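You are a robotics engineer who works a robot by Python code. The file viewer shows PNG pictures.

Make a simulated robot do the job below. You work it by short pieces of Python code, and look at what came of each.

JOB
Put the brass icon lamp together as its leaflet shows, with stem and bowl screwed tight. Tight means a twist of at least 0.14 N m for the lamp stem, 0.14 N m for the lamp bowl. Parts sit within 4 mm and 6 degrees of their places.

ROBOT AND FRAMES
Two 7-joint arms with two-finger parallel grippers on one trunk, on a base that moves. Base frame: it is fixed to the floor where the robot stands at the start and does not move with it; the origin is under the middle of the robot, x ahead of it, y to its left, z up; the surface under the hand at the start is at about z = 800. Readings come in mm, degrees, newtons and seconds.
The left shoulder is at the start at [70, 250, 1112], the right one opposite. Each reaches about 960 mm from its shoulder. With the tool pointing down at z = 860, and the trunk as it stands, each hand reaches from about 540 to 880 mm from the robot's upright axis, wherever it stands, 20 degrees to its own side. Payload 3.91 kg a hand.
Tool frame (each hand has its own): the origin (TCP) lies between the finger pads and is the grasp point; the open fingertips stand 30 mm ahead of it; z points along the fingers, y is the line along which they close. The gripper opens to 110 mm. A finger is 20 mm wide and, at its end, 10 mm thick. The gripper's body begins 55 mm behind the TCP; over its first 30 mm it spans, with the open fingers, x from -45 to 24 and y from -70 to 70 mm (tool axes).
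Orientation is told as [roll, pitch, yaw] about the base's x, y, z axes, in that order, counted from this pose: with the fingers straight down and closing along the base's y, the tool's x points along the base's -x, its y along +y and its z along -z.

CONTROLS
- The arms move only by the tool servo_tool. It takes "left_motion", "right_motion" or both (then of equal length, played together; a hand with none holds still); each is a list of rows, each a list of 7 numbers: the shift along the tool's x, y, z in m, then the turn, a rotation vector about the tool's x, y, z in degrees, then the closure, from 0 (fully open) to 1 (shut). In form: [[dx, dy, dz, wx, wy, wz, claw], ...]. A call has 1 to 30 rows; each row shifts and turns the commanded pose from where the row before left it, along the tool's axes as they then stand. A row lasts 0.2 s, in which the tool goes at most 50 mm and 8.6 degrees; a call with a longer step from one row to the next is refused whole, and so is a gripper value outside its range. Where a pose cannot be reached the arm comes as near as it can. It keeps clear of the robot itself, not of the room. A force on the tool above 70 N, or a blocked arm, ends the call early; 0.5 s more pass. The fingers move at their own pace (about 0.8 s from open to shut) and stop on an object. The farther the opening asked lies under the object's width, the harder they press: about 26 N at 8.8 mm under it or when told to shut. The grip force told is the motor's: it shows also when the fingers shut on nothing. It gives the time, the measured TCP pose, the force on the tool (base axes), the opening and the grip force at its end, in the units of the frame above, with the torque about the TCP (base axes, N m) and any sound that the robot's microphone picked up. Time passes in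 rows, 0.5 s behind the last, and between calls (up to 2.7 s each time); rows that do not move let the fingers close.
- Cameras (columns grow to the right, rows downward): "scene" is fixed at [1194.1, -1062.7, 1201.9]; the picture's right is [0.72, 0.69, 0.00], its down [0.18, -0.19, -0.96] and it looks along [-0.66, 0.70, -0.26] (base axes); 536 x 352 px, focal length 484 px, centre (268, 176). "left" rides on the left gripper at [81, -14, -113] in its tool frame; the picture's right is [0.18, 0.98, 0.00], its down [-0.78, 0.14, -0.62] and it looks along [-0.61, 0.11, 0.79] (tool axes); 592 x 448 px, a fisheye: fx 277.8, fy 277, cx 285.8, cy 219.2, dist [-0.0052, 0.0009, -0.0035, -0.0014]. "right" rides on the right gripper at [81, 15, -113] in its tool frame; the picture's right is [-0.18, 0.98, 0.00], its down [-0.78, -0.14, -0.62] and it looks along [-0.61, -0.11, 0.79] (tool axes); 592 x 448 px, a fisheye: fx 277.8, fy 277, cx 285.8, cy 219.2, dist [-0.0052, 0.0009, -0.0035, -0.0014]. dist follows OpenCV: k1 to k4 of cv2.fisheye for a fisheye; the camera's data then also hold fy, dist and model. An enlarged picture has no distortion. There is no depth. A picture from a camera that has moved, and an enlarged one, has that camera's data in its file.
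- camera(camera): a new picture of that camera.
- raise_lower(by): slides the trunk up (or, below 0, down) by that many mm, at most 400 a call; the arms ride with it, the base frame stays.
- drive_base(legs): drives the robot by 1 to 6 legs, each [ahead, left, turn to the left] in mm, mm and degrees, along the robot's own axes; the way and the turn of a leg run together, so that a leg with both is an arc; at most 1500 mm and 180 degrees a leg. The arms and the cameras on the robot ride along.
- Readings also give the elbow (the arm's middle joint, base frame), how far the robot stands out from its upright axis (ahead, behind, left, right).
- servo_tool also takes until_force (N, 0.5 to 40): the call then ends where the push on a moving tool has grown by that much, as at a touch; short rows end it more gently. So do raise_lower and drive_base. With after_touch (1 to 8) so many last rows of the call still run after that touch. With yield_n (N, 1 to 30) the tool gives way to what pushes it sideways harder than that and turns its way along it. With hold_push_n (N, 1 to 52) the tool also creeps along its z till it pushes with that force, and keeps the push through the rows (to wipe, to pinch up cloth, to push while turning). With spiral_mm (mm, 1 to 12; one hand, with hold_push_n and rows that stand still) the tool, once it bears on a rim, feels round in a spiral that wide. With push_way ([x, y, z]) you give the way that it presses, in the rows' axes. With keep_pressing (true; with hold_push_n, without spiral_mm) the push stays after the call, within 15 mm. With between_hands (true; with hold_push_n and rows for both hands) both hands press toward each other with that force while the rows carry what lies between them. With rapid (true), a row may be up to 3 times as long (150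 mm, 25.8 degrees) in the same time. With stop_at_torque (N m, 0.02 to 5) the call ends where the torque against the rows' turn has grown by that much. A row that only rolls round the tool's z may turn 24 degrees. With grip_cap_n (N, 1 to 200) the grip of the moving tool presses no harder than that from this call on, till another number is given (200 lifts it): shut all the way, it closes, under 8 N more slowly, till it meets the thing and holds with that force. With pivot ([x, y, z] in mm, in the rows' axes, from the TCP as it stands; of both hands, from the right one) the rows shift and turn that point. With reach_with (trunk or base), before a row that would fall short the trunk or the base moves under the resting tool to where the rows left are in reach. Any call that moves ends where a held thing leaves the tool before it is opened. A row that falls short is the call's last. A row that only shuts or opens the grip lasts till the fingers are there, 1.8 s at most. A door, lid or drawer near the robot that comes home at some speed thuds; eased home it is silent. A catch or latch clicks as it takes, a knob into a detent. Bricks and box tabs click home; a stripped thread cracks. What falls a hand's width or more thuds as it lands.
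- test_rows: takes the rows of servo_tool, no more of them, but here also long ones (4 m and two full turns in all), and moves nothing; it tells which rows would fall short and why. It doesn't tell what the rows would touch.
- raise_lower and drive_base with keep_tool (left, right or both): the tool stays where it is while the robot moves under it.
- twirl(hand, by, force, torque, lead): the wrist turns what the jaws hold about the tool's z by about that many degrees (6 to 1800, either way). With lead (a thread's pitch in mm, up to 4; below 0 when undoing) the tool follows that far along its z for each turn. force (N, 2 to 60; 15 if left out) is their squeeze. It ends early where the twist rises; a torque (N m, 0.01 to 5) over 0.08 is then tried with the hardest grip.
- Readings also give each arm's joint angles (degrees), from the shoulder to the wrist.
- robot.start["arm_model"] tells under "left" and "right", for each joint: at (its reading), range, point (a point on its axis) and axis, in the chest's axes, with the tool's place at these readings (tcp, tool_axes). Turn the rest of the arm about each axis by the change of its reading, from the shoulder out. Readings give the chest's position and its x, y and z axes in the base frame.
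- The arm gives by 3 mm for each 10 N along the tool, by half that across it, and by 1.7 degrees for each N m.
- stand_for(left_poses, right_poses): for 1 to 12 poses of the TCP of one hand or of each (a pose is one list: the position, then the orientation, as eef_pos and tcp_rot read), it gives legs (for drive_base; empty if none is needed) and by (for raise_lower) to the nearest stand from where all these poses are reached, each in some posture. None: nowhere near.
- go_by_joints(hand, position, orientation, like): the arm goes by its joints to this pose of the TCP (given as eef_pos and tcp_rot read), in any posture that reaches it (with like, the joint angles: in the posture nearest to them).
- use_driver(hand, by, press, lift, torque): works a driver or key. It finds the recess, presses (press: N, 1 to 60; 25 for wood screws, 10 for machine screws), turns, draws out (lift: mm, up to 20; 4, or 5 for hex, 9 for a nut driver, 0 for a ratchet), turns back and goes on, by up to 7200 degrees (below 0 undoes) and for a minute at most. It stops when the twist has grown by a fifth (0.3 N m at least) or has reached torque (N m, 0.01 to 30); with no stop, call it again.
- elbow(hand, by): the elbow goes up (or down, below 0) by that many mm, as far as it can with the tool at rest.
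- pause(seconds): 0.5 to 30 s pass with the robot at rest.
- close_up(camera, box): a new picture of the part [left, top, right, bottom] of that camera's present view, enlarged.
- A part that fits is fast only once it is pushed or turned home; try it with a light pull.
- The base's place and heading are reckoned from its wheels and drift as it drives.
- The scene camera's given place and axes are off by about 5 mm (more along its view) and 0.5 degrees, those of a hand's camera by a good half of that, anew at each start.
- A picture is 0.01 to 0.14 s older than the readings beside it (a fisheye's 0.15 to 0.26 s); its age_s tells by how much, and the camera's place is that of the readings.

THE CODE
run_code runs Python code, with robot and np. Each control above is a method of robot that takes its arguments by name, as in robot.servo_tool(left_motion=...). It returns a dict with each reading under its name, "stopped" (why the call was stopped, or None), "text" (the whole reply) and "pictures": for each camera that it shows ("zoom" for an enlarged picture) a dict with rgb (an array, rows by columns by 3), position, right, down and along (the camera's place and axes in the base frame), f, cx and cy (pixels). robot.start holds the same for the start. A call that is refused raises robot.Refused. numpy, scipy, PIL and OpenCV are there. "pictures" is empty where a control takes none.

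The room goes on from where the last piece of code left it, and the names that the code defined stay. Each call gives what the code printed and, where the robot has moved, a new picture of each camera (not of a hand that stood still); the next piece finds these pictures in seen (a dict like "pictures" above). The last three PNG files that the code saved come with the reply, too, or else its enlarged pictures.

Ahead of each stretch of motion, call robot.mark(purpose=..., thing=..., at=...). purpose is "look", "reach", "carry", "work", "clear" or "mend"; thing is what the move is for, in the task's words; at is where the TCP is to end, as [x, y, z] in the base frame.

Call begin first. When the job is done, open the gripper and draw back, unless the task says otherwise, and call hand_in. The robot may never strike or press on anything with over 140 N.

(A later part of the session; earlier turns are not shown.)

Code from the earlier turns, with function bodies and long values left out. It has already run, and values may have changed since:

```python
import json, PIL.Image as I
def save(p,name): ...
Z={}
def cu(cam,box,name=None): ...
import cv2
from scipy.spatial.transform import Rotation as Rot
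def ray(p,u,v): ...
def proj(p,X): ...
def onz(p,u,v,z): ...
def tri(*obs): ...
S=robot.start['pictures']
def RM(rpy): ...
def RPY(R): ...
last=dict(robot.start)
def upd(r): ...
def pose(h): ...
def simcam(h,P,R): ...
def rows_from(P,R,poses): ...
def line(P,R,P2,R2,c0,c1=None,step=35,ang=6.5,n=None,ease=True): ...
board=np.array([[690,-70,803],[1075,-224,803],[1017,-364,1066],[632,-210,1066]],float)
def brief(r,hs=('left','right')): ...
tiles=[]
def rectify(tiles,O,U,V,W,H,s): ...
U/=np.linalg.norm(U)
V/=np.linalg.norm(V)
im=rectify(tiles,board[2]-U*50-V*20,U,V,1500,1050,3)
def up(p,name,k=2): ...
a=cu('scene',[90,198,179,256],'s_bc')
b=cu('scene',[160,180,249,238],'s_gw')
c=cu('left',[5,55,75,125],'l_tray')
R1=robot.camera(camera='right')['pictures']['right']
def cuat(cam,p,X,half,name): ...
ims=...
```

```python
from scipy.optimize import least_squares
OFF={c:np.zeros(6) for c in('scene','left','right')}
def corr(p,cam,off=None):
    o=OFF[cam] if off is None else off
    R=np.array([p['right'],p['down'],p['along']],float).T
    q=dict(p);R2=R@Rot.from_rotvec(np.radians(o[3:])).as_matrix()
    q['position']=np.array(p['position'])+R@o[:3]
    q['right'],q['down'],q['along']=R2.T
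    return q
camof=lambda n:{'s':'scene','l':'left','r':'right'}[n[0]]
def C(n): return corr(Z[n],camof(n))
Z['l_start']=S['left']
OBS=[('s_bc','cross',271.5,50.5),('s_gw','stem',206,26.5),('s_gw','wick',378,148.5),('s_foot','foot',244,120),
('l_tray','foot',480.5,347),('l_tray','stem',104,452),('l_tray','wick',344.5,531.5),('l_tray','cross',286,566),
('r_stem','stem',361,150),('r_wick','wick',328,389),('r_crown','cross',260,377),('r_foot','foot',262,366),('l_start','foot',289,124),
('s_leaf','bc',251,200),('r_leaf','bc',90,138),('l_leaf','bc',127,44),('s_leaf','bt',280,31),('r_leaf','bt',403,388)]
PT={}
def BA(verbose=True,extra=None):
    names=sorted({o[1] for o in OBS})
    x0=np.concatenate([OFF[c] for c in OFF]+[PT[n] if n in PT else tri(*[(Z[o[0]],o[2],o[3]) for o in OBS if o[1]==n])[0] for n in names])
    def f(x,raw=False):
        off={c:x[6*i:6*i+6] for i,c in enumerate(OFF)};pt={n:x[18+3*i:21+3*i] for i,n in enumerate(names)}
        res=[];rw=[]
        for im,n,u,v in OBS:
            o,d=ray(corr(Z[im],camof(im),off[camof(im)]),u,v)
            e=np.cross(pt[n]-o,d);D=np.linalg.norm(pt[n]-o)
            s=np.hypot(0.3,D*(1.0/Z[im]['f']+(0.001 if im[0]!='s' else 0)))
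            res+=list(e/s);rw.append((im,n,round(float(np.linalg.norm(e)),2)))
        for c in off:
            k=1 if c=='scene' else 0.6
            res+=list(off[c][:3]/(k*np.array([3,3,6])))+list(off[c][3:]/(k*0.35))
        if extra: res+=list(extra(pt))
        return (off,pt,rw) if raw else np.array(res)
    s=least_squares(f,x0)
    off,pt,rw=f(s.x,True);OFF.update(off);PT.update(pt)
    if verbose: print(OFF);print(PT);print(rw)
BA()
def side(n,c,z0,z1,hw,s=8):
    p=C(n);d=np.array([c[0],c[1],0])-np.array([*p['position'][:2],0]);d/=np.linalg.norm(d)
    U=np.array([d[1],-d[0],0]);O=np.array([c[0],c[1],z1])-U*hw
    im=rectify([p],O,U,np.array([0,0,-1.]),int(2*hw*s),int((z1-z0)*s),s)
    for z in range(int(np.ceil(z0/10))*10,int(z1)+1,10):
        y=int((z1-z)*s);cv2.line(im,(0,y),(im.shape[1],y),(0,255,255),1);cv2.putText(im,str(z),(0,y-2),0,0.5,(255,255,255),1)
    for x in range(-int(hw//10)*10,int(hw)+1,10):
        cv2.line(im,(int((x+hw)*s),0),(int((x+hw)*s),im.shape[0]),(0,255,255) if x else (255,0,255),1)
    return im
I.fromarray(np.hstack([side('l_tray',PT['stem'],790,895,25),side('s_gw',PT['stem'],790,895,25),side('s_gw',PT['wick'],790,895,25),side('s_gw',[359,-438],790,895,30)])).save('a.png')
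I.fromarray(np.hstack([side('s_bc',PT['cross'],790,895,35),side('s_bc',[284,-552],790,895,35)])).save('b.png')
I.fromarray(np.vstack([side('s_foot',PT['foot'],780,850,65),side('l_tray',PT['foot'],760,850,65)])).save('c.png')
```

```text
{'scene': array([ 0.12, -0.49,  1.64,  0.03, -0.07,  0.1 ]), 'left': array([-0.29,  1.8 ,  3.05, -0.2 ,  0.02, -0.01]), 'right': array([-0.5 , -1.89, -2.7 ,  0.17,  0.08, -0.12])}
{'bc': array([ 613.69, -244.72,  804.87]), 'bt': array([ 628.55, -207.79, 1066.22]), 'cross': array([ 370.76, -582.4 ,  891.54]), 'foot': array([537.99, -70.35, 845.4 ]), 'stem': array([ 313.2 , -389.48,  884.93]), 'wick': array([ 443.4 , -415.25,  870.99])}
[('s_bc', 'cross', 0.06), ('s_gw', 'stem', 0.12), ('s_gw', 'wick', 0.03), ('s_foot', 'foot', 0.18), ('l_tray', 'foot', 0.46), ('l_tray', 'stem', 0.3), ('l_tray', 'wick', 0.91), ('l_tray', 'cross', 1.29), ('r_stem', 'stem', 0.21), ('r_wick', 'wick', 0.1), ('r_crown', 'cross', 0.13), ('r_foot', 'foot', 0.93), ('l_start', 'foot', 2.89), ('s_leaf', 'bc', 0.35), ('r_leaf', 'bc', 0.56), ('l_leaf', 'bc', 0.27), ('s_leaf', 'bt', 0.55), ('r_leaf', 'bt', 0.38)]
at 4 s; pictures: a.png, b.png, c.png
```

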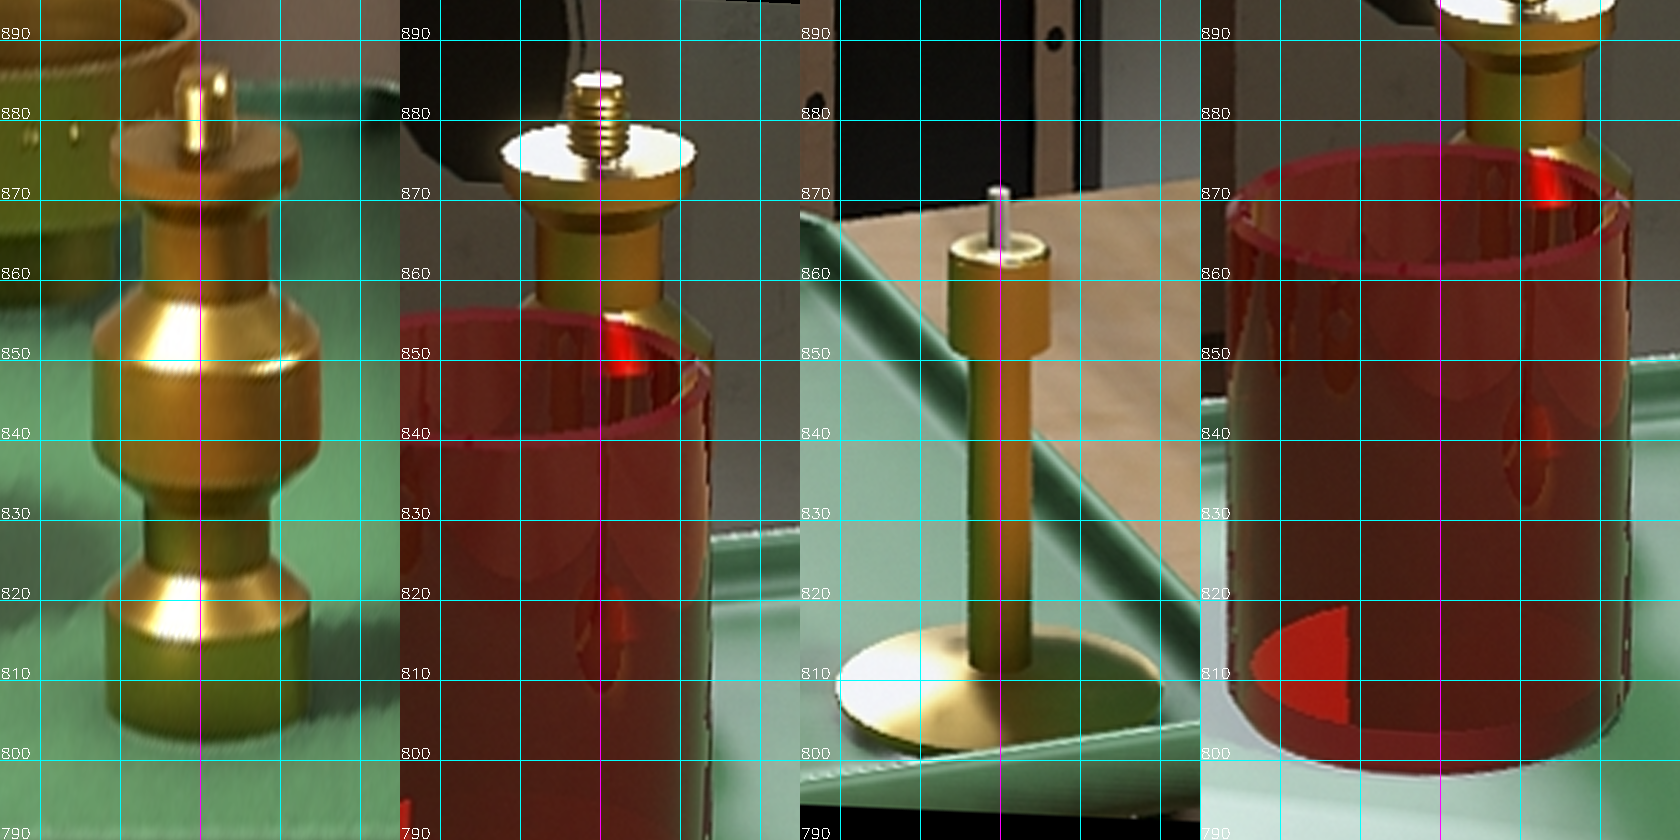

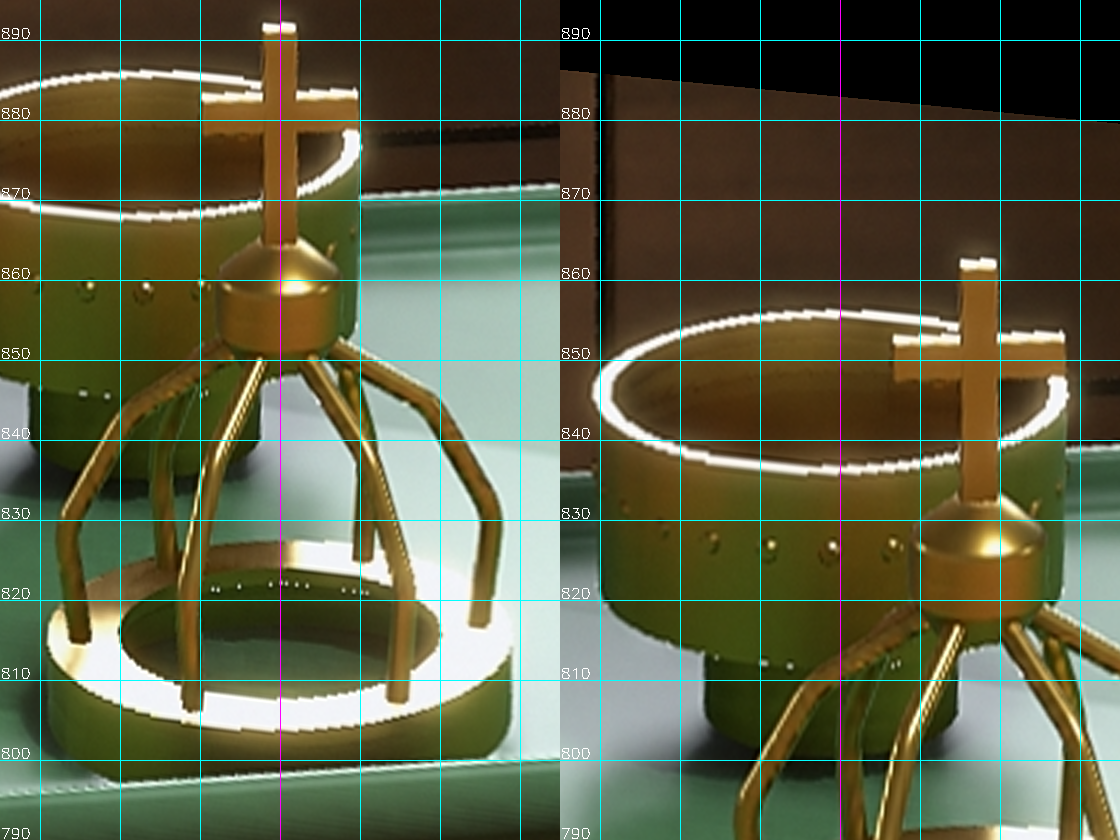

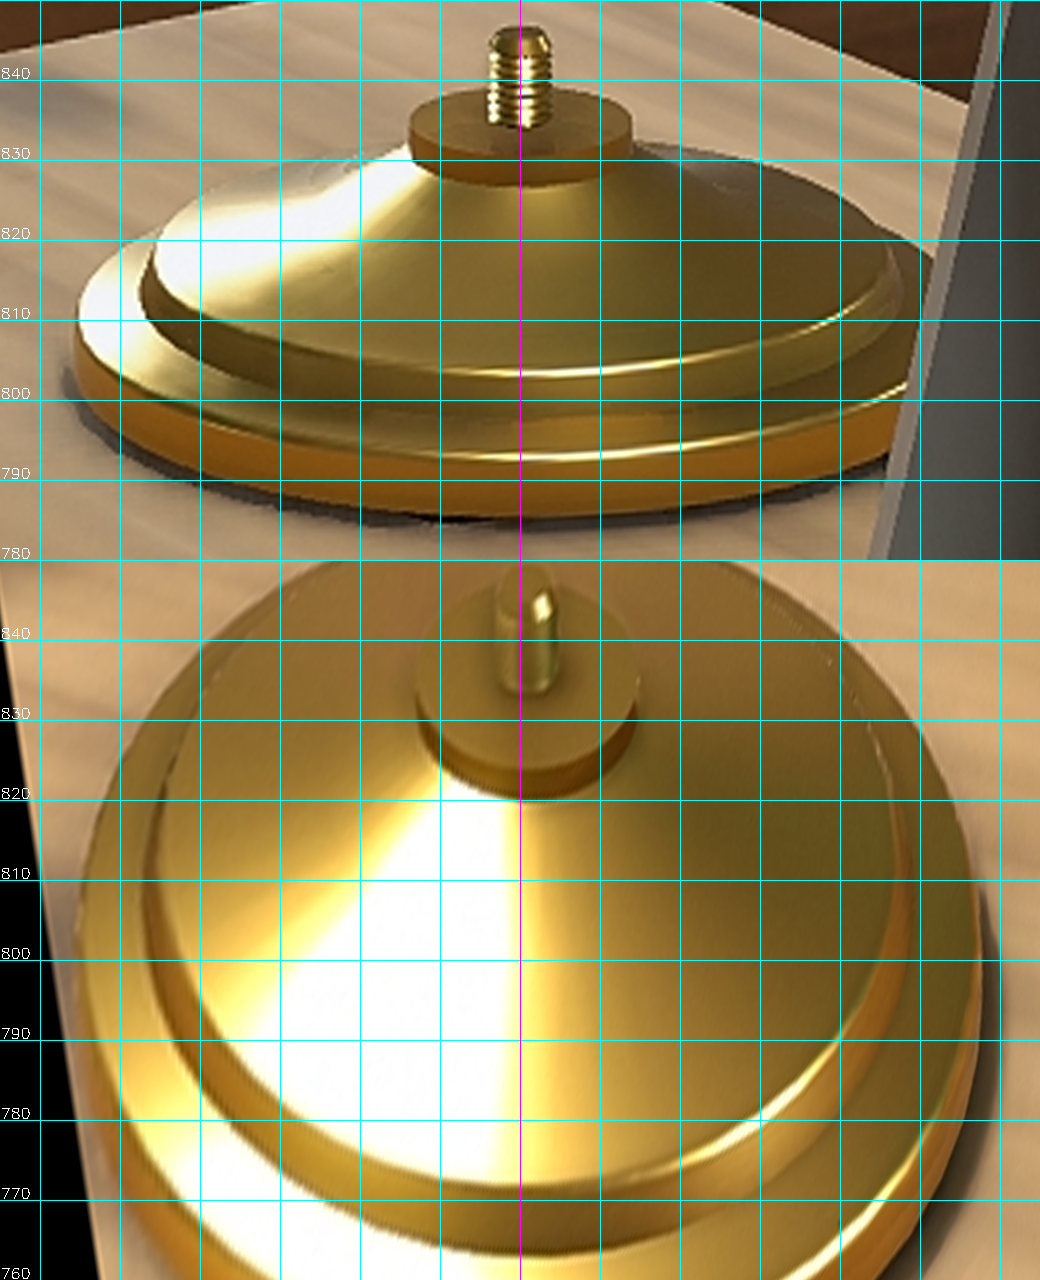

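```python
AM=robot.start['arm_model']
def FK(h,q,chest=None):
    m=AM[h];T=np.eye(4);pts=[]
    for i in range(7):
        a=np.array(m['axis'][i]);a=a/np.linalg.norm(a);p=np.array(m['point'][i])
        pts.append(T[:3,:3]@p+T[:3,3])
        Ri=Rot.from_rotvec(a*np.radians(q[i]-m['at'][i])).as_matrix()
        Ti=np.eye(4);Ti[:3,:3]=Ri;Ti[:3,3]=p-Ri@p;T=T@Ti
    P=T[:3,:3]@np.array(m['tcp'])+T[:3,3];R=T[:3,:3]@np.array(m['tool_axes']).T
    cp=np.array(last['chest position'] if chest is None else chest);ca=np.array(last['chest axes']).T
    return cp+ca@P,ca@R,cp+np.array(pts)@ca.T
def IK(h,P,R,q0,chest=None,w=0.02):
    rg=np.array(AM[h]['range']);q0=np.clip(np.array(q0,float),rg[:,0]+.01,rg[:,1]-.01)
    def f(q):
        p,r,_=FK(h,q,chest)
        return np.r_[p-P,5*Rot.from_matrix(r@R.T).as_rotvec(degrees=True),w*(q-q0)]
    s=least_squares(f,q0,bounds=(rg[:,0],rg[:,1]))
    return s.x,np.linalg.norm(s.fun[:6])
for h in('left','right'):
    p,r_,pts=FK(h,last[h+'_joint angles']);print(p,RPY(r_),pts[3],last[h+'_eef_pos'],last[h+'_elbow'])
up(cu('scene',[120,0,280,105],'s_rh'),'a.png');up(cu('scene',[360,30,490,116],'s_lh'),'b.png')
ft=PT['foot']
for yaw in(-20,-35,-50,-65,-80):
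  for pit in(-50,-60):
    R=RM([0,pit,yaw]);d=np.array([np.cos(np.radians(yaw)),np.sin(np.radians(yaw)),0])
    P=np.array([ft[0],ft[1],845])-62*d
    q,e=IK('left',P,R,last['left_joint angles']);print(yaw,pit,q,round(e,1),FK('left',q)[2][3])
```

```text
[ 635.54  110.32 1061.52] [  0.17 -50.22 -54.42] [ 349.42  537.37 1140.27] [638.1, 108.8, 1060.5] [348.3, 536.2, 1144.1]
[ 424.   -502.51 1129.64] [-0.02 -0.07  0.06] [  77.32 -619.94 1260.56] [426.7, -504.0, 1128.0] [79.3, -620.3, 1262.0]
-20 -50 [  67.97   18.84  -95.22  124.14 -164.     87.99  -93.99] 0.0 [426.83 361.62 963.89]
-20 -60 [  99.98    3.91 -129.32  125.04 -164.     81.45  -51.98] 0.1 [ 466.91  263.42 1166.98]
-35 -50 [  60.61   27.31  -86.36  125.8  -161.6    73.01 -114.75] 0.0 [388.89 417.08 932.16]
-35 -60 [  74.     27.89  -99.18  126.26 -164.     66.3  -101.24] 33.5 [ 418.46  420.99 1006.85]
-50 -50 [  61.31   33.81  -84.11  123.92 -149.85   56.44 -132.75] 0.0 [372.83 457.35 946.82]
-50 -60 [  49.13   35.1   -75.89  124.81 -160.93   50.23 -135.94] 0.0 [329.71 465.34 892.15]
-65 -50 [  67.96   37.71  -88.42  118.79 -130.16   40.77 -154.7 ] 0.0 [375.44 480.19 987.03]
-65 -60 [  57.43   39.74  -80.78  119.18 -136.68   33.43 -157.71] 0.0 [342.17 491.81 940.2 ]
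-80 -50 [ 109.32   22.93 -138.23  111.07 -105.34   -3.48 -160.85] 0.1 [ 428.11  395.17 1219.44]
-80 -60 [  99.23   31.08 -129.39  110.75 -109.95   -5.18 -165.87] 0.0 [ 418.67  444.76 1153.62]
at 4 s; pictures: a.png, s_lh.png, b.png
```

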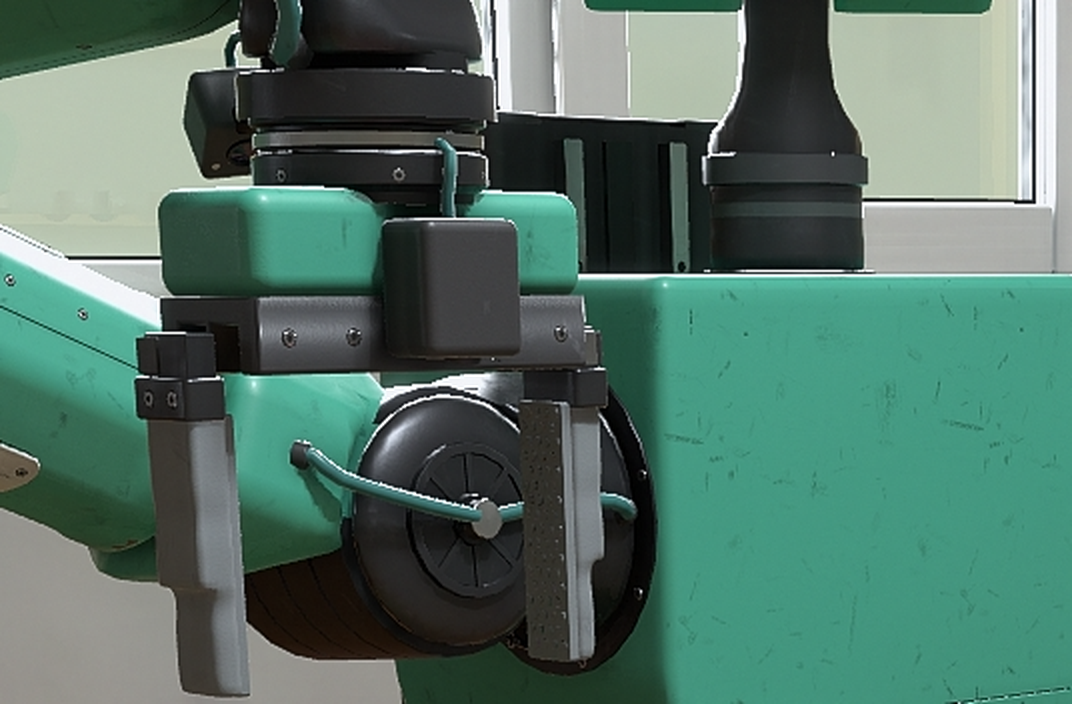

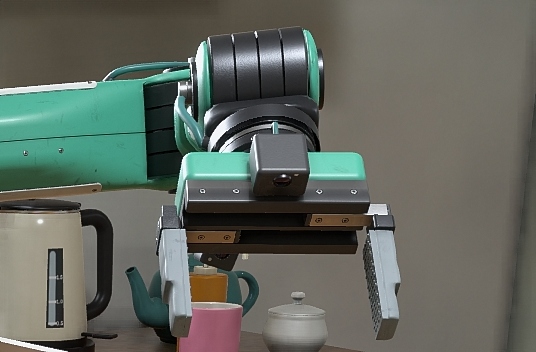

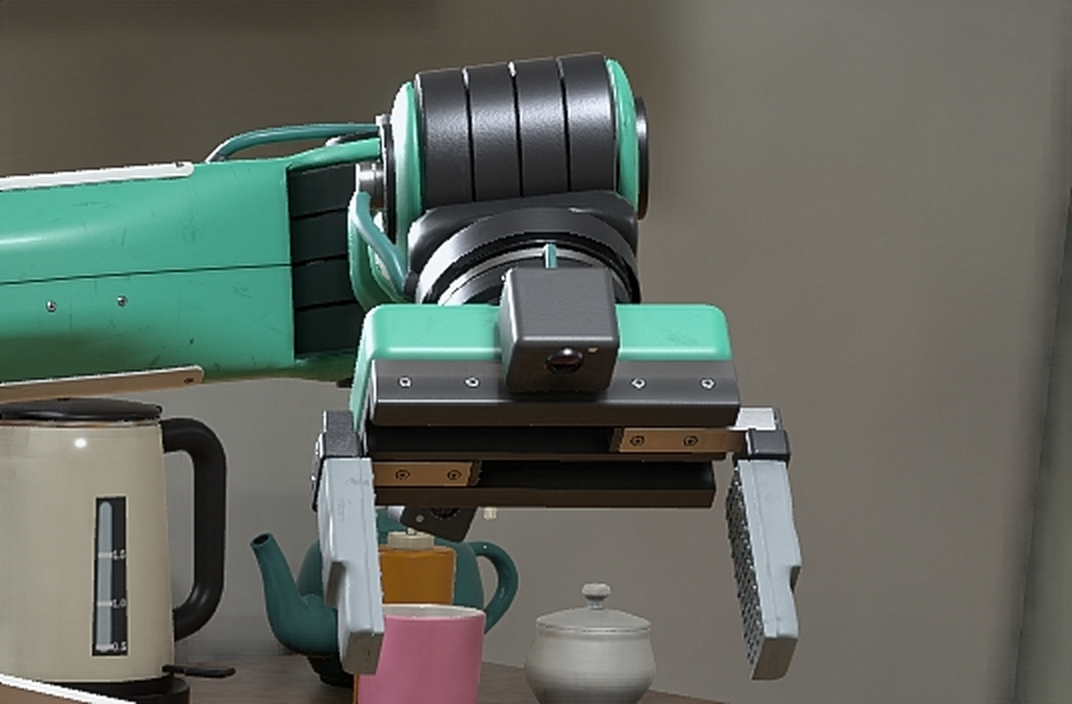

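```python
def hold_pose(yaw=-55,pit=-50,a=32,zc=821):
    R=RM([0,pit,yaw]);d=np.array([np.cos(np.radians(yaw)),np.sin(np.radians(yaw)),0])
    c=np.array([PT['foot'][0],PT['foot'][1],zc])-a*d
    return c-R@np.array([10,0,30]),R
PH,RH=hold_pose();print(PH)
P,R=pose('left')
print(robot.test_rows(left_motion=rows_from(P,R,line(P,R,PH,RH,0,0.55)))['text'])
P,R=pose('right')
seq=[([313,-389,960],0),([313,-389,864],0),([313,-389,960],0),([538,-70,960],35),([538,-70,893],35),([538,-70,893],-30),([538,-70,893],90),([538,-70,980],35),([283,-552,960],20),([283,-552,850],20),([283,-552,960],20),([538,-70,990],35),([538,-70,950],35),([358,-438,950],50),([358,-438,870],50),([538,-70,1000],35),([443,-415,885],50),([538,-70,1080],35),([371,-582,880],50),([538,-70,1110],35)]
print(robot.test_rows(right_motion=rows_from(P,R,[(np.array(p,float),RM([0,0,y]),0.5) for p,y in seq[:14]]))['text'])
print(robot.test_rows(right_motion=rows_from(P,R,[(np.array(p,float),RM([0,0,y]),0.5) for p,y in seq[13:]]))['text'])
q=last['right_joint angles']
for p,y in seq:
    q,e=IK('right',np.array(p,float),RM([0,0,y]),q);print(p,y,q.round(),round(e,1),FK('right',q)[2][3].round())
```

```text
[510.14 -30.58 847.94]
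every row is in reach
every row is in reach
every row is in reach
[313, -389, 960] 0 [ 17. 113. -19. 143. 103. -72.  44.] 0.0 [  45. -618. 1263.]
[313, -389, 864] 0 [  7. 103. -26. 143.  83. -69.  50.] 0.0 [  79. -641. 1192.]
[313, -389, 960] 0 [ 19. 111. -20. 143. 102. -74.  44.] 0.0 [  44. -624. 1246.]
[538, -70, 960] 35 [-66. 147.  68. 111. 106. -71.  37.] 41.3 [ 389. -451. 1245.]
[538, -70, 893] 35 [-66. 147.  59. 113. 102. -61.  37.] 58.9 [ 390. -452. 1242.]
[538, -70, 893] -30 [-66. 147.  59. 113. 102. -61. 102.] 58.9 [ 390. -452. 1242.]
[538, -70, 893] 90 [-66. 147.  59. 113. 102. -61. -18.] 58.9 [ 390. -452. 1242.]
[538, -70, 980] 35 [-66. 147.  71. 110. 107. -74.  37.] 37.7 [ 389. -450. 1246.]
[283, -552, 960] 20 [ -66.   65.   81.  128.   90. -106.   -6.] 0.0 [ -66. -619. 1047.]
[283, -552, 850] 20 [-66.  62.  62. 128.  78. -92.  -8.] 0.0 [ -83. -610. 1033.]
[283, -552, 960] 20 [ -61.   65.   78.  128.   89. -108.   -6.] 0.0 [ -62. -618. 1033.]
[538, -70, 990] 35 [-66. 147.  72. 109. 107. -76.  37.] 36.2 [ 389. -450. 1246.]
[538, -70, 950] 35 [-66. 147.  67. 111. 105. -70.  37.] 43.3 [ 390. -451. 1244.]
[358, -438, 950] 50 [-66.  85.  72. 133.  93. -96. -12.] 0.0 [  56. -649. 1098.]
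[358, -438, 870] 50 [-66.  84.  58. 133.  83. -85. -12.] 0.0 [  55. -648. 1092.]
[538, -70, 1000] 35 [-66. 147.  73. 109. 108. -77.  37.] 34.9 [ 389. -450. 1246.]
[443, -415, 885] 50 [-66. 100.  58. 122.  89. -80.  -9.] 0.0 [ 155. -639. 1137.]
[538, -70, 1080] 35 [-66. 147.  84. 105. 111. -88.  36.] 31.8 [ 388. -450. 1250.]
[371, -582, 880] 50 [-66.  77.  64. 115.  84. -90. -38.] 0.0 [   5. -642. 1073.]
[538, -70, 1110] 35 [-66. 147.  88. 103. 112. -92.  36.] 33.9 [ 387. -450. 1251.]
at 4 s; pictures: scene
```

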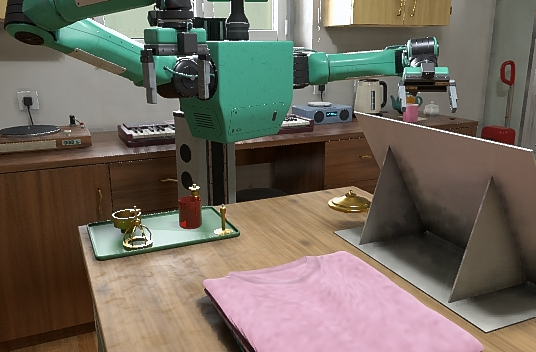

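```python
POSE={}
def tool2base(h,x,PR=None):
    P,R=PR or pose(h);return P+np.array(x,float)@R.T
def draw(im,p,X,col=(0,255,255),closed=False):
    uv=proj(p,X);cv2.polylines(im,[np.round(uv*16).astype(np.int32)],closed,col,1,cv2.LINE_AA,4)
def fingers(n,h,w=None):
    im=Z[n]['rgb'].copy();p=C(n);w=last[h+'_gripper_width'] if w is None else w
    for s in(-1,1):
        y=s*w/2
        draw(im,p,tool2base(h,[[10,y,-30],[10,y,30],[-10,y,30],[-10,y,-30]]))
        draw(im,p,tool2base(h,[[10,y,30],[10,y+s*10,30],[10,y+s*10,5]]),(255,0,255))
    return im
ims=[]
for s,n in((-1,'r_f0'),(1,'r_f1')):
    cuat('right',R1,tool2base('right',[0,s*57,18]),32,n);POSE[n]=pose('right');ims.append(fingers(n,'right'))
I.fromarray(np.vstack([np.hstack(ims),np.hstack([Z['r_f0']['rgb'],Z['r_f1']['rgb']])])).save('a.png')
```

```text
at 4 s; pictures: r_f0.png, r_f1.png, a.png
```

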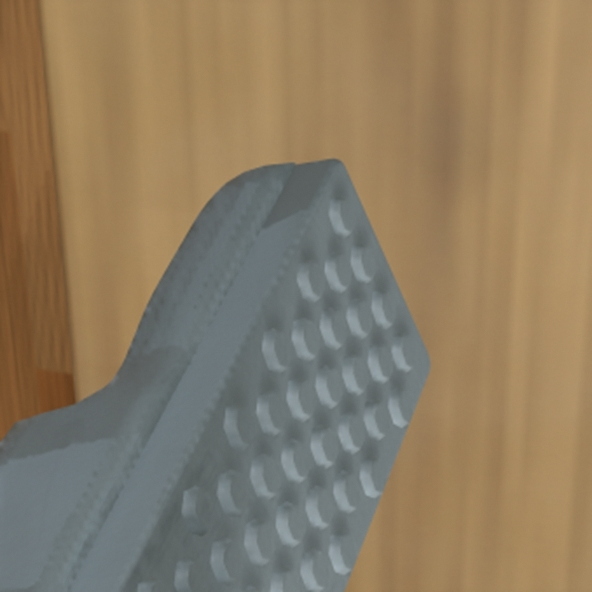

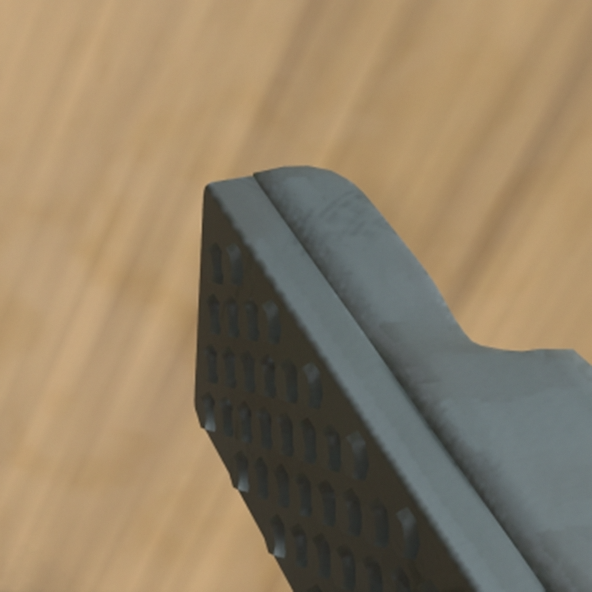

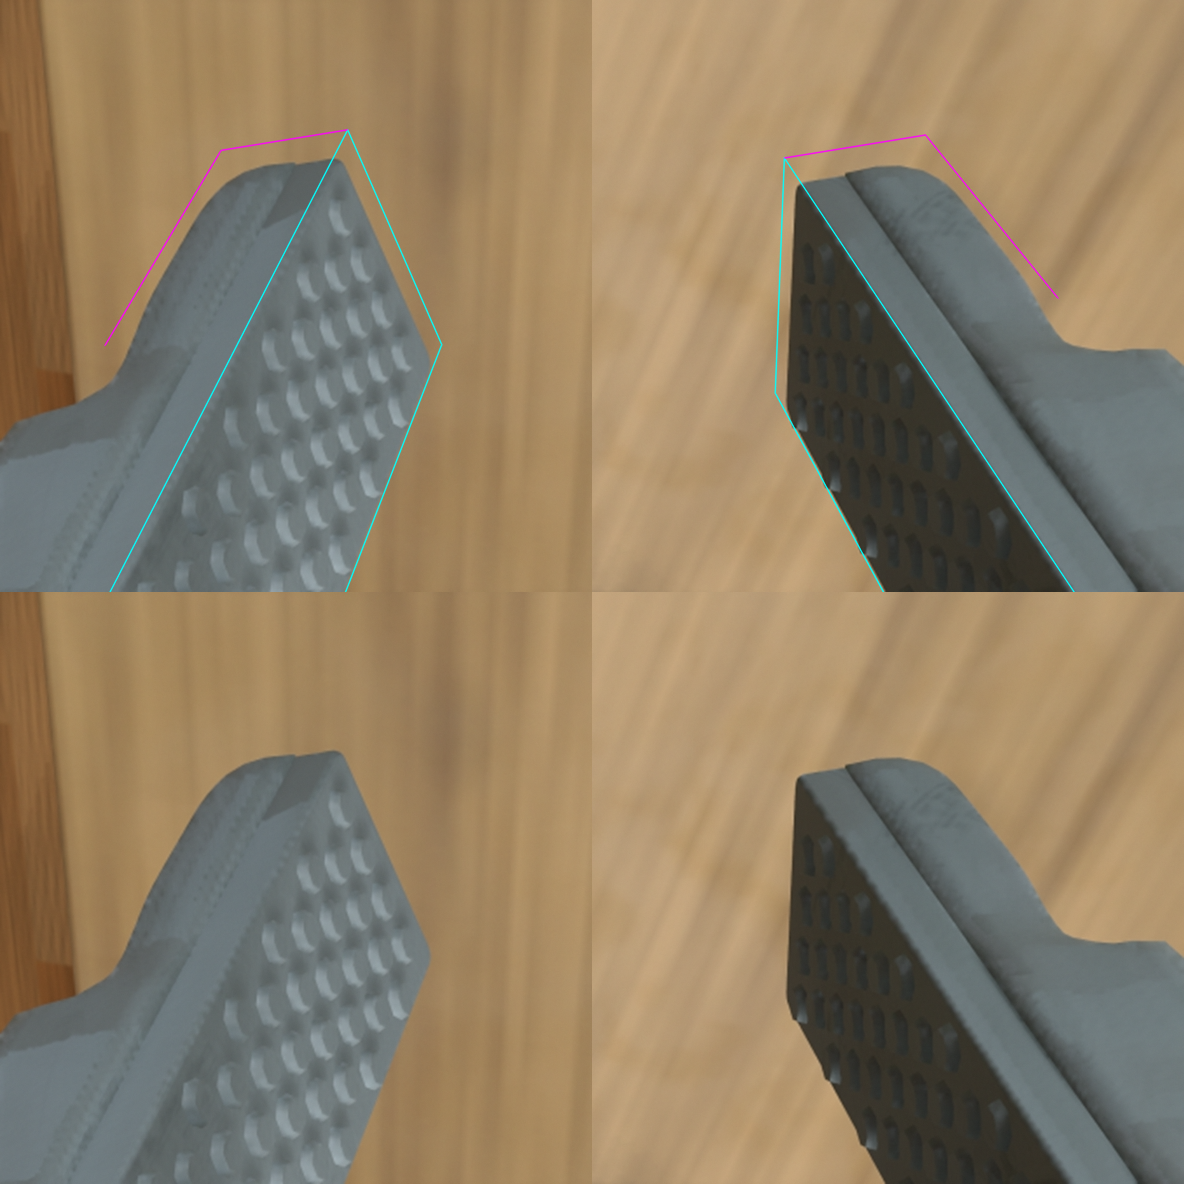

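```python
FOBS=[('r_f0',1,-1,109.9,341,157),('r_f0',-1,-1,109.9,432,367),('r_f1',1,1,109.9,205,184),('r_f1',-1,1,109.9,195,409)]
def BA(verbose=True,extra=None):
    names=sorted({o[1] for o in OBS})
    x0=np.concatenate([OFF[c] for c in OFF]+[PT[n] if n in PT else tri(*[(Z[o[0]],o[2],o[3]) for o in OBS if o[1]==n])[0] for n in names]+[[9.8,0.4,29.7]])
    def f(x,raw=False):
        off={c:x[6*i:6*i+6] for i,c in enumerate(OFF)};pt={n:x[18+3*i:21+3*i] for i,n in enumerate(names)}
        res=[];rw=[]
        for im,n,u,v in OBS:
            o,d=ray(corr(Z[im],camof(im),off[camof(im)]),u,v)
            e=np.cross(pt[n]-o,d);D=np.linalg.norm(pt[n]-o)
            s=np.hypot(0.3,D*(1.0/Z[im]['f']+(0.001 if im[0]!='s' else 0)))
            res+=list(e/s);rw.append((im,n,round(float(np.linalg.norm(e)),2)))
        for im,sx,sy,w,u,v in FOBS:
            o,d=ray(corr(Z[im],camof(im),off[camof(im)]),u,v)
            X=tool2base(None,[sx*x[-3],sy*(w/2+x[-2]),x[-1]],POSE[im]);e=np.cross(X-o,d)
            res+=list(e/0.3);rw.append((im,round(float(np.linalg.norm(e)),2)))
        res+=list((x[-3:]-[9.8,0.4,29.7])/[0.4,0.4,0.5])
        for c in off:
            k=1 if c=='scene' else 0.6
            res+=list(off[c][:3]/(k*np.array([3,3,6])))+list(off[c][3:]/(k*0.35))
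        if extra: res+=list(extra(pt))
        return (off,pt,rw) if raw else np.array(res)
    s=least_squares(f,x0)
    off,pt,rw=f(s.x,True);OFF.update(off);PT.update(pt)
    if verbose: print(OFF,s.x[-3:],'cost',s.cost);print(PT);print(rw)
BA()
def claw(w): return float(np.clip(1-w/110,0,1))
P,R=pose('right');T=np.array([PT['stem'][0],PT['stem'][1],935])
rows=rows_from(P,R,line(P,R,T,RM([0,0,-10]),0,claw(46)))
t=robot.test_rows(right_motion=rows)['text'];print(t)
if 'every row' in t:
    robot.mark(purpose='reach',thing='lamp stem',at=[float(T[0]),float(T[1]),864])
    brief(upd(robot.servo_tool(right_motion=rows)))
```

```text
{'scene': array([-0.12, -0.24,  2.46, -0.01, -0.09,  0.11]), 'left': array([-0.2 ,  1.37,  2.33, -0.15,  0.02,  0.01]), 'right': array([-0.63, -3.47, -2.09,  0.18,  0.07, -0.09])} [ 9.69  0.47 29.58] cost 5.922230897406463
{'bc': array([ 612.96, -245.1 ,  803.88]), 'bt': array([ 627.8 , -207.85, 1064.91]), 'cross': array([ 369.74, -582.21,  890.39]), 'foot': array([537.27, -70.42, 844.1 ]), 'stem': array([ 312.32, -389.4 ,  883.71]), 'wick': array([ 442.49, -415.16,  869.79])}
[('s_bc', 'cross', 0.04), ('s_gw', 'stem', 0.14), ('s_gw', 'wick', 0.0), ('s_foot', 'foot', 0.16), ('l_tray', 'foot', 0.53), ('l_tray', 'stem', 0.41), ('l_tray', 'wick', 0.72), ('l_tray', 'cross', 1.26), ('r_stem', 'stem', 0.23), ('r_wick', 'wick', 0.04), ('r_crown', 'cross', 0.1), ('r_foot', 'foot', 0.88), ('l_start', 'foot', 2.81), ('s_leaf', 'bc', 0.3), ('r_leaf', 'bc', 0.93), ('l_leaf', 'bc', 0.35), ('s_leaf', 'bt', 0.41), ('r_leaf', 'bt', 0.28), ('r_f0', 0.08), ('r_f0', 0.13), ('r_f1', 0.11), ('r_f1', 0.09)]
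every row is in reach
t 6.8 stopped: None
left [638.0, 108.9, 1060.9] [0.0, -50.0, -54.4] F [0.9, -0.4, -0.7] T [-0.01, -0.05, 0.01] w 110.1 g 0.2 q [95.9, 48.3, -86.6, 107.9, -90.0, 46.4, -172.2] elb [350.1, 534.7, 1139.2]
right [312.9, -390.2, 935.4] [-0.2, 0.0, -9.7] F [0.5, -0.1, -0.7] T [0.01, 0.0, -0.01] w 46.2 g 0.1 q [23.8, 104.9, -27.1, 144.0, 95.8, -77.6, 56.7] elb [45.8, -639.0, 1206.1]
chest [2.7, -0.6, 1112.2] base [-0.2, 4.6, 0.1]
at 7 s; pictures: scene, right
```

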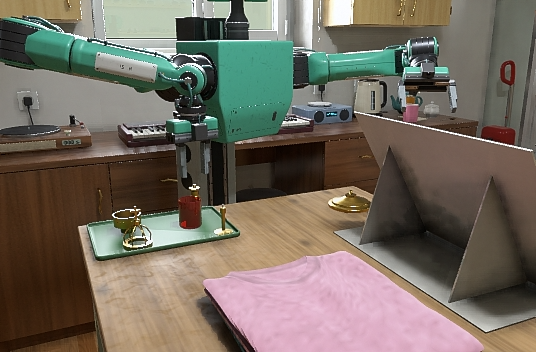

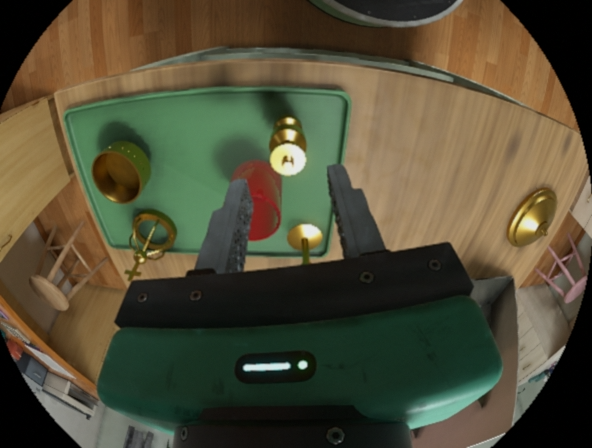

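```python
R2=seen['right'];SC=S['scene']
def circ(c,z,r,n=72):
    t=np.linspace(0,2*np.pi,n);return np.c_[c[0]+r*np.cos(t),c[1]+r*np.sin(t),np.full(n,z)]
def shot(cam,X,half,n):
    p=SC if cam=='scene' else simcam(cam,*pose(cam))
    cuat(cam,p,X,half,n);POSE[n]=pose('left' if cam=='left' else 'right');return Z[n]['rgb'].copy()
def mark(im,n,X):
    u,v=proj(C(n),X)[0];cv2.drawMarker(im,(int(round(u)),int(round(v))),(0,255,255),cv2.MARKER_CROSS,9,1);print(n,round(u,1),round(v,1));return im
a=mark(shot('right',PT['stem']-[0,0,15],40,'r2_stem'),'r2_stem',PT['stem'])
zt=PT['stem'][2]
for dz,r_ in((-9,12),(-78.5,13),(-33,14.25)):draw(a,C('r2_stem'),circ(PT['stem'],zt+dz,r_))
b=mark(shot('right',PT['cross']-[0,0,35],42,'r2_crown'),'r2_crown',PT['cross'])
c=mark(shot('right',PT['foot'],14,'r2_foot'),'r2_foot',PT['foot'])
d=shot('right',[282,-552,835],38,'r2_bowl');e=shot('right',tool2base('right',[0,0,25]),60,'r2_f');e=fingers('r2_f','right')
f=shot('right',[357,-438,845],48,'r2_glass')
I.fromarray(np.vstack([np.hstack([a,b,c]),np.hstack([d,e,f])])).save('a.png')
shot('scene',tool2base('right',[0,0,20]),45,'s2_f');I.fromarray(fingers('s2_f','right')).resize((1072,704),I.LANCZOS).save('b.png')
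I.open('a.png').save('a2.png')
```

```text
r2_stem 273.6 443.3
r2_crown 247.5 436.9
r2_foot 220.8 331.7
at 7 s; pictures: s2_f.png, b.png, a2.png
```

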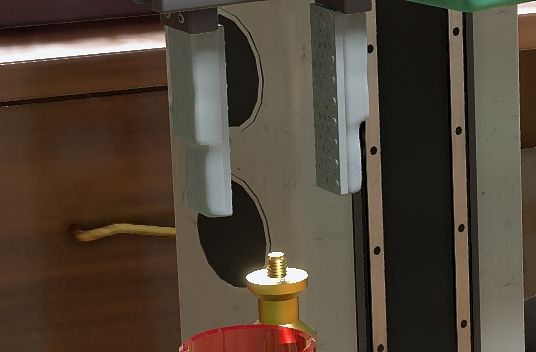

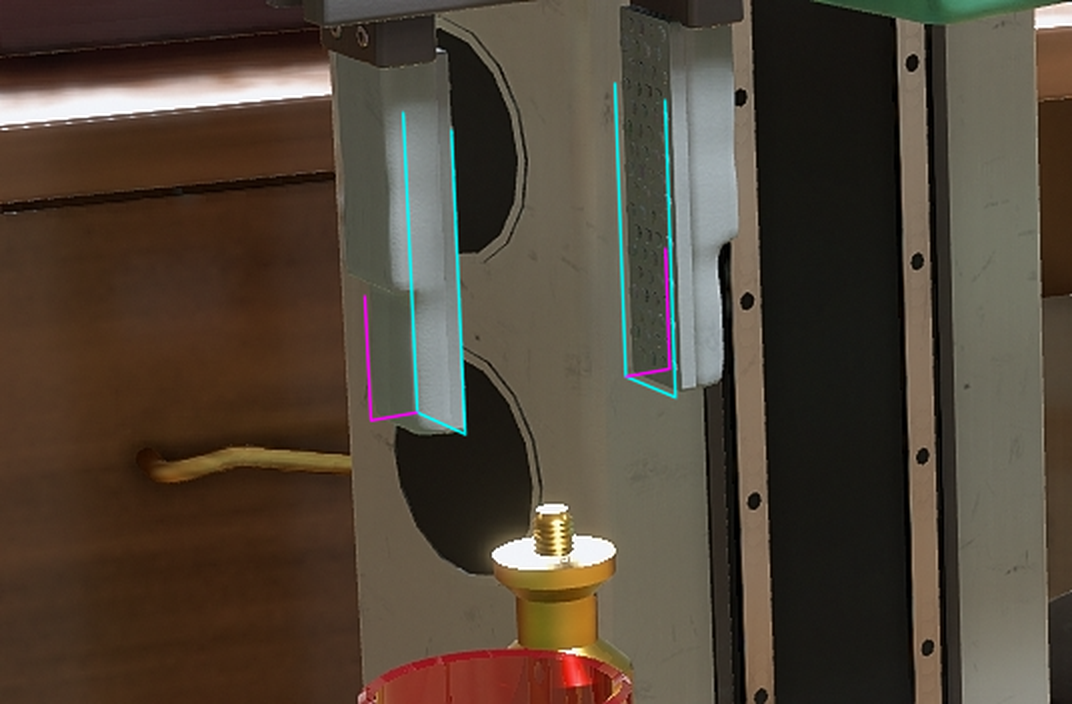

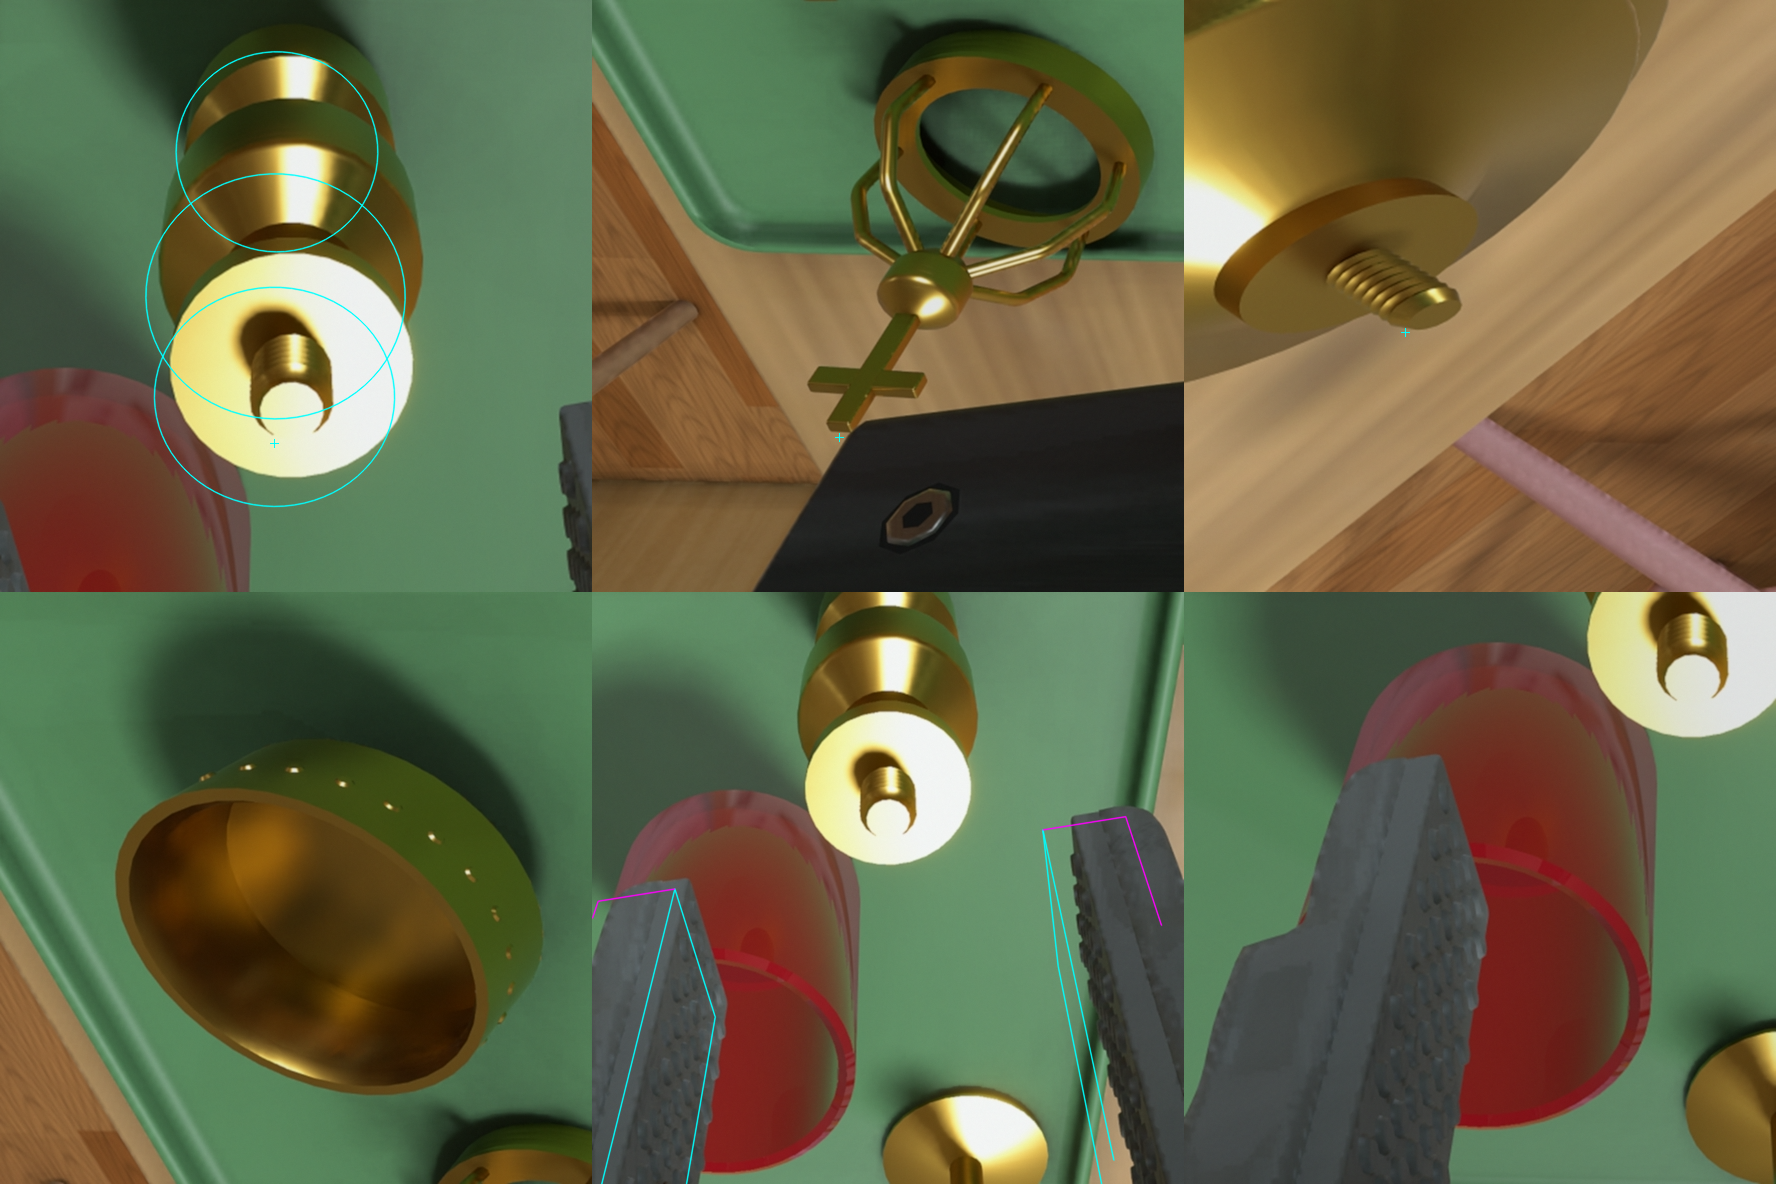

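```python
def rel(p,PR):
    P,R=PR;return R.T@(np.array(p['position'])-P),(R.T@np.array(p['along'])).round(4).tolist(),(R.T@np.array(p['right'])).round(4).tolist()
print(rel(S['right'],(np.array(robot.start['right_eef_pos']),RM(robot.start['right_tcp_rot']))))
for n in('r_f0','r_f1','r2_f','r2_stem'):print(n,rel(Z[n],POSE[n]),Z[n]['position'],Z[n]['f'],Z[n]['cx'],Z[n]['cy'])
print(rel(R2,pose('right')))
r=robot.camera(camera='right');print(r['text']);print([k for k in r])
r=robot.close_up(camera='right',box=[200,100,300,200]);print(r['text'])
r=robot.test_rows(right_motion=[[0,0,0,0,0,0,0.5]]);print(r['text'],[k for k in r])
```

```text
(array([  79.5,   13. , -112.2]), [-0.6051, -0.1093, 0.7886], [-0.1796, 0.9837, -0.0015])
r_f0 (array([  79.3 ,   13.1 , -112.28]), [-0.6041, -0.11, 0.7893], [-0.1795, 0.9838, -0.0004]) [ 347.4 -491.1 1240.3] 2208.4 1075.9 420.0
r_f1 (array([  79.3 ,   13.1 , -112.28]), [-0.6041, -0.11, 0.7893], [-0.1795, 0.9838, -0.0004]) [ 347.4 -491.1 1240.3] 2090.1 -547.6 665.2
r2_f (array([  81.48,   16.32, -112.26]), [-0.6064, -0.1113, 0.7873], [-0.1794, 0.9838, 0.0009]) [ 235.4 -360.  1047.6] 1291.7 284.8 478.5
r2_stem (array([  81.48,   16.32, -112.26]), [-0.6064, -0.1113, 0.7873], [-0.1794, 0.9838, 0.0009]) [ 235.4 -360.  1047.6] 1890.5 274.7 778.4
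(array([  81.48,   16.32, -112.26]), [-0.6064, -0.1113, 0.7873], [-0.1794, 0.9838, 0.0009])
taken
['stopped', 'text', 'taken', 'pictures']
5.23 times; it has an f, cx and cy of its own
every row is in reach ['stopped', 'text', 'every row is in reach', 'pictures']
at 7 s; pictures: scene, 053_zoom.png
```

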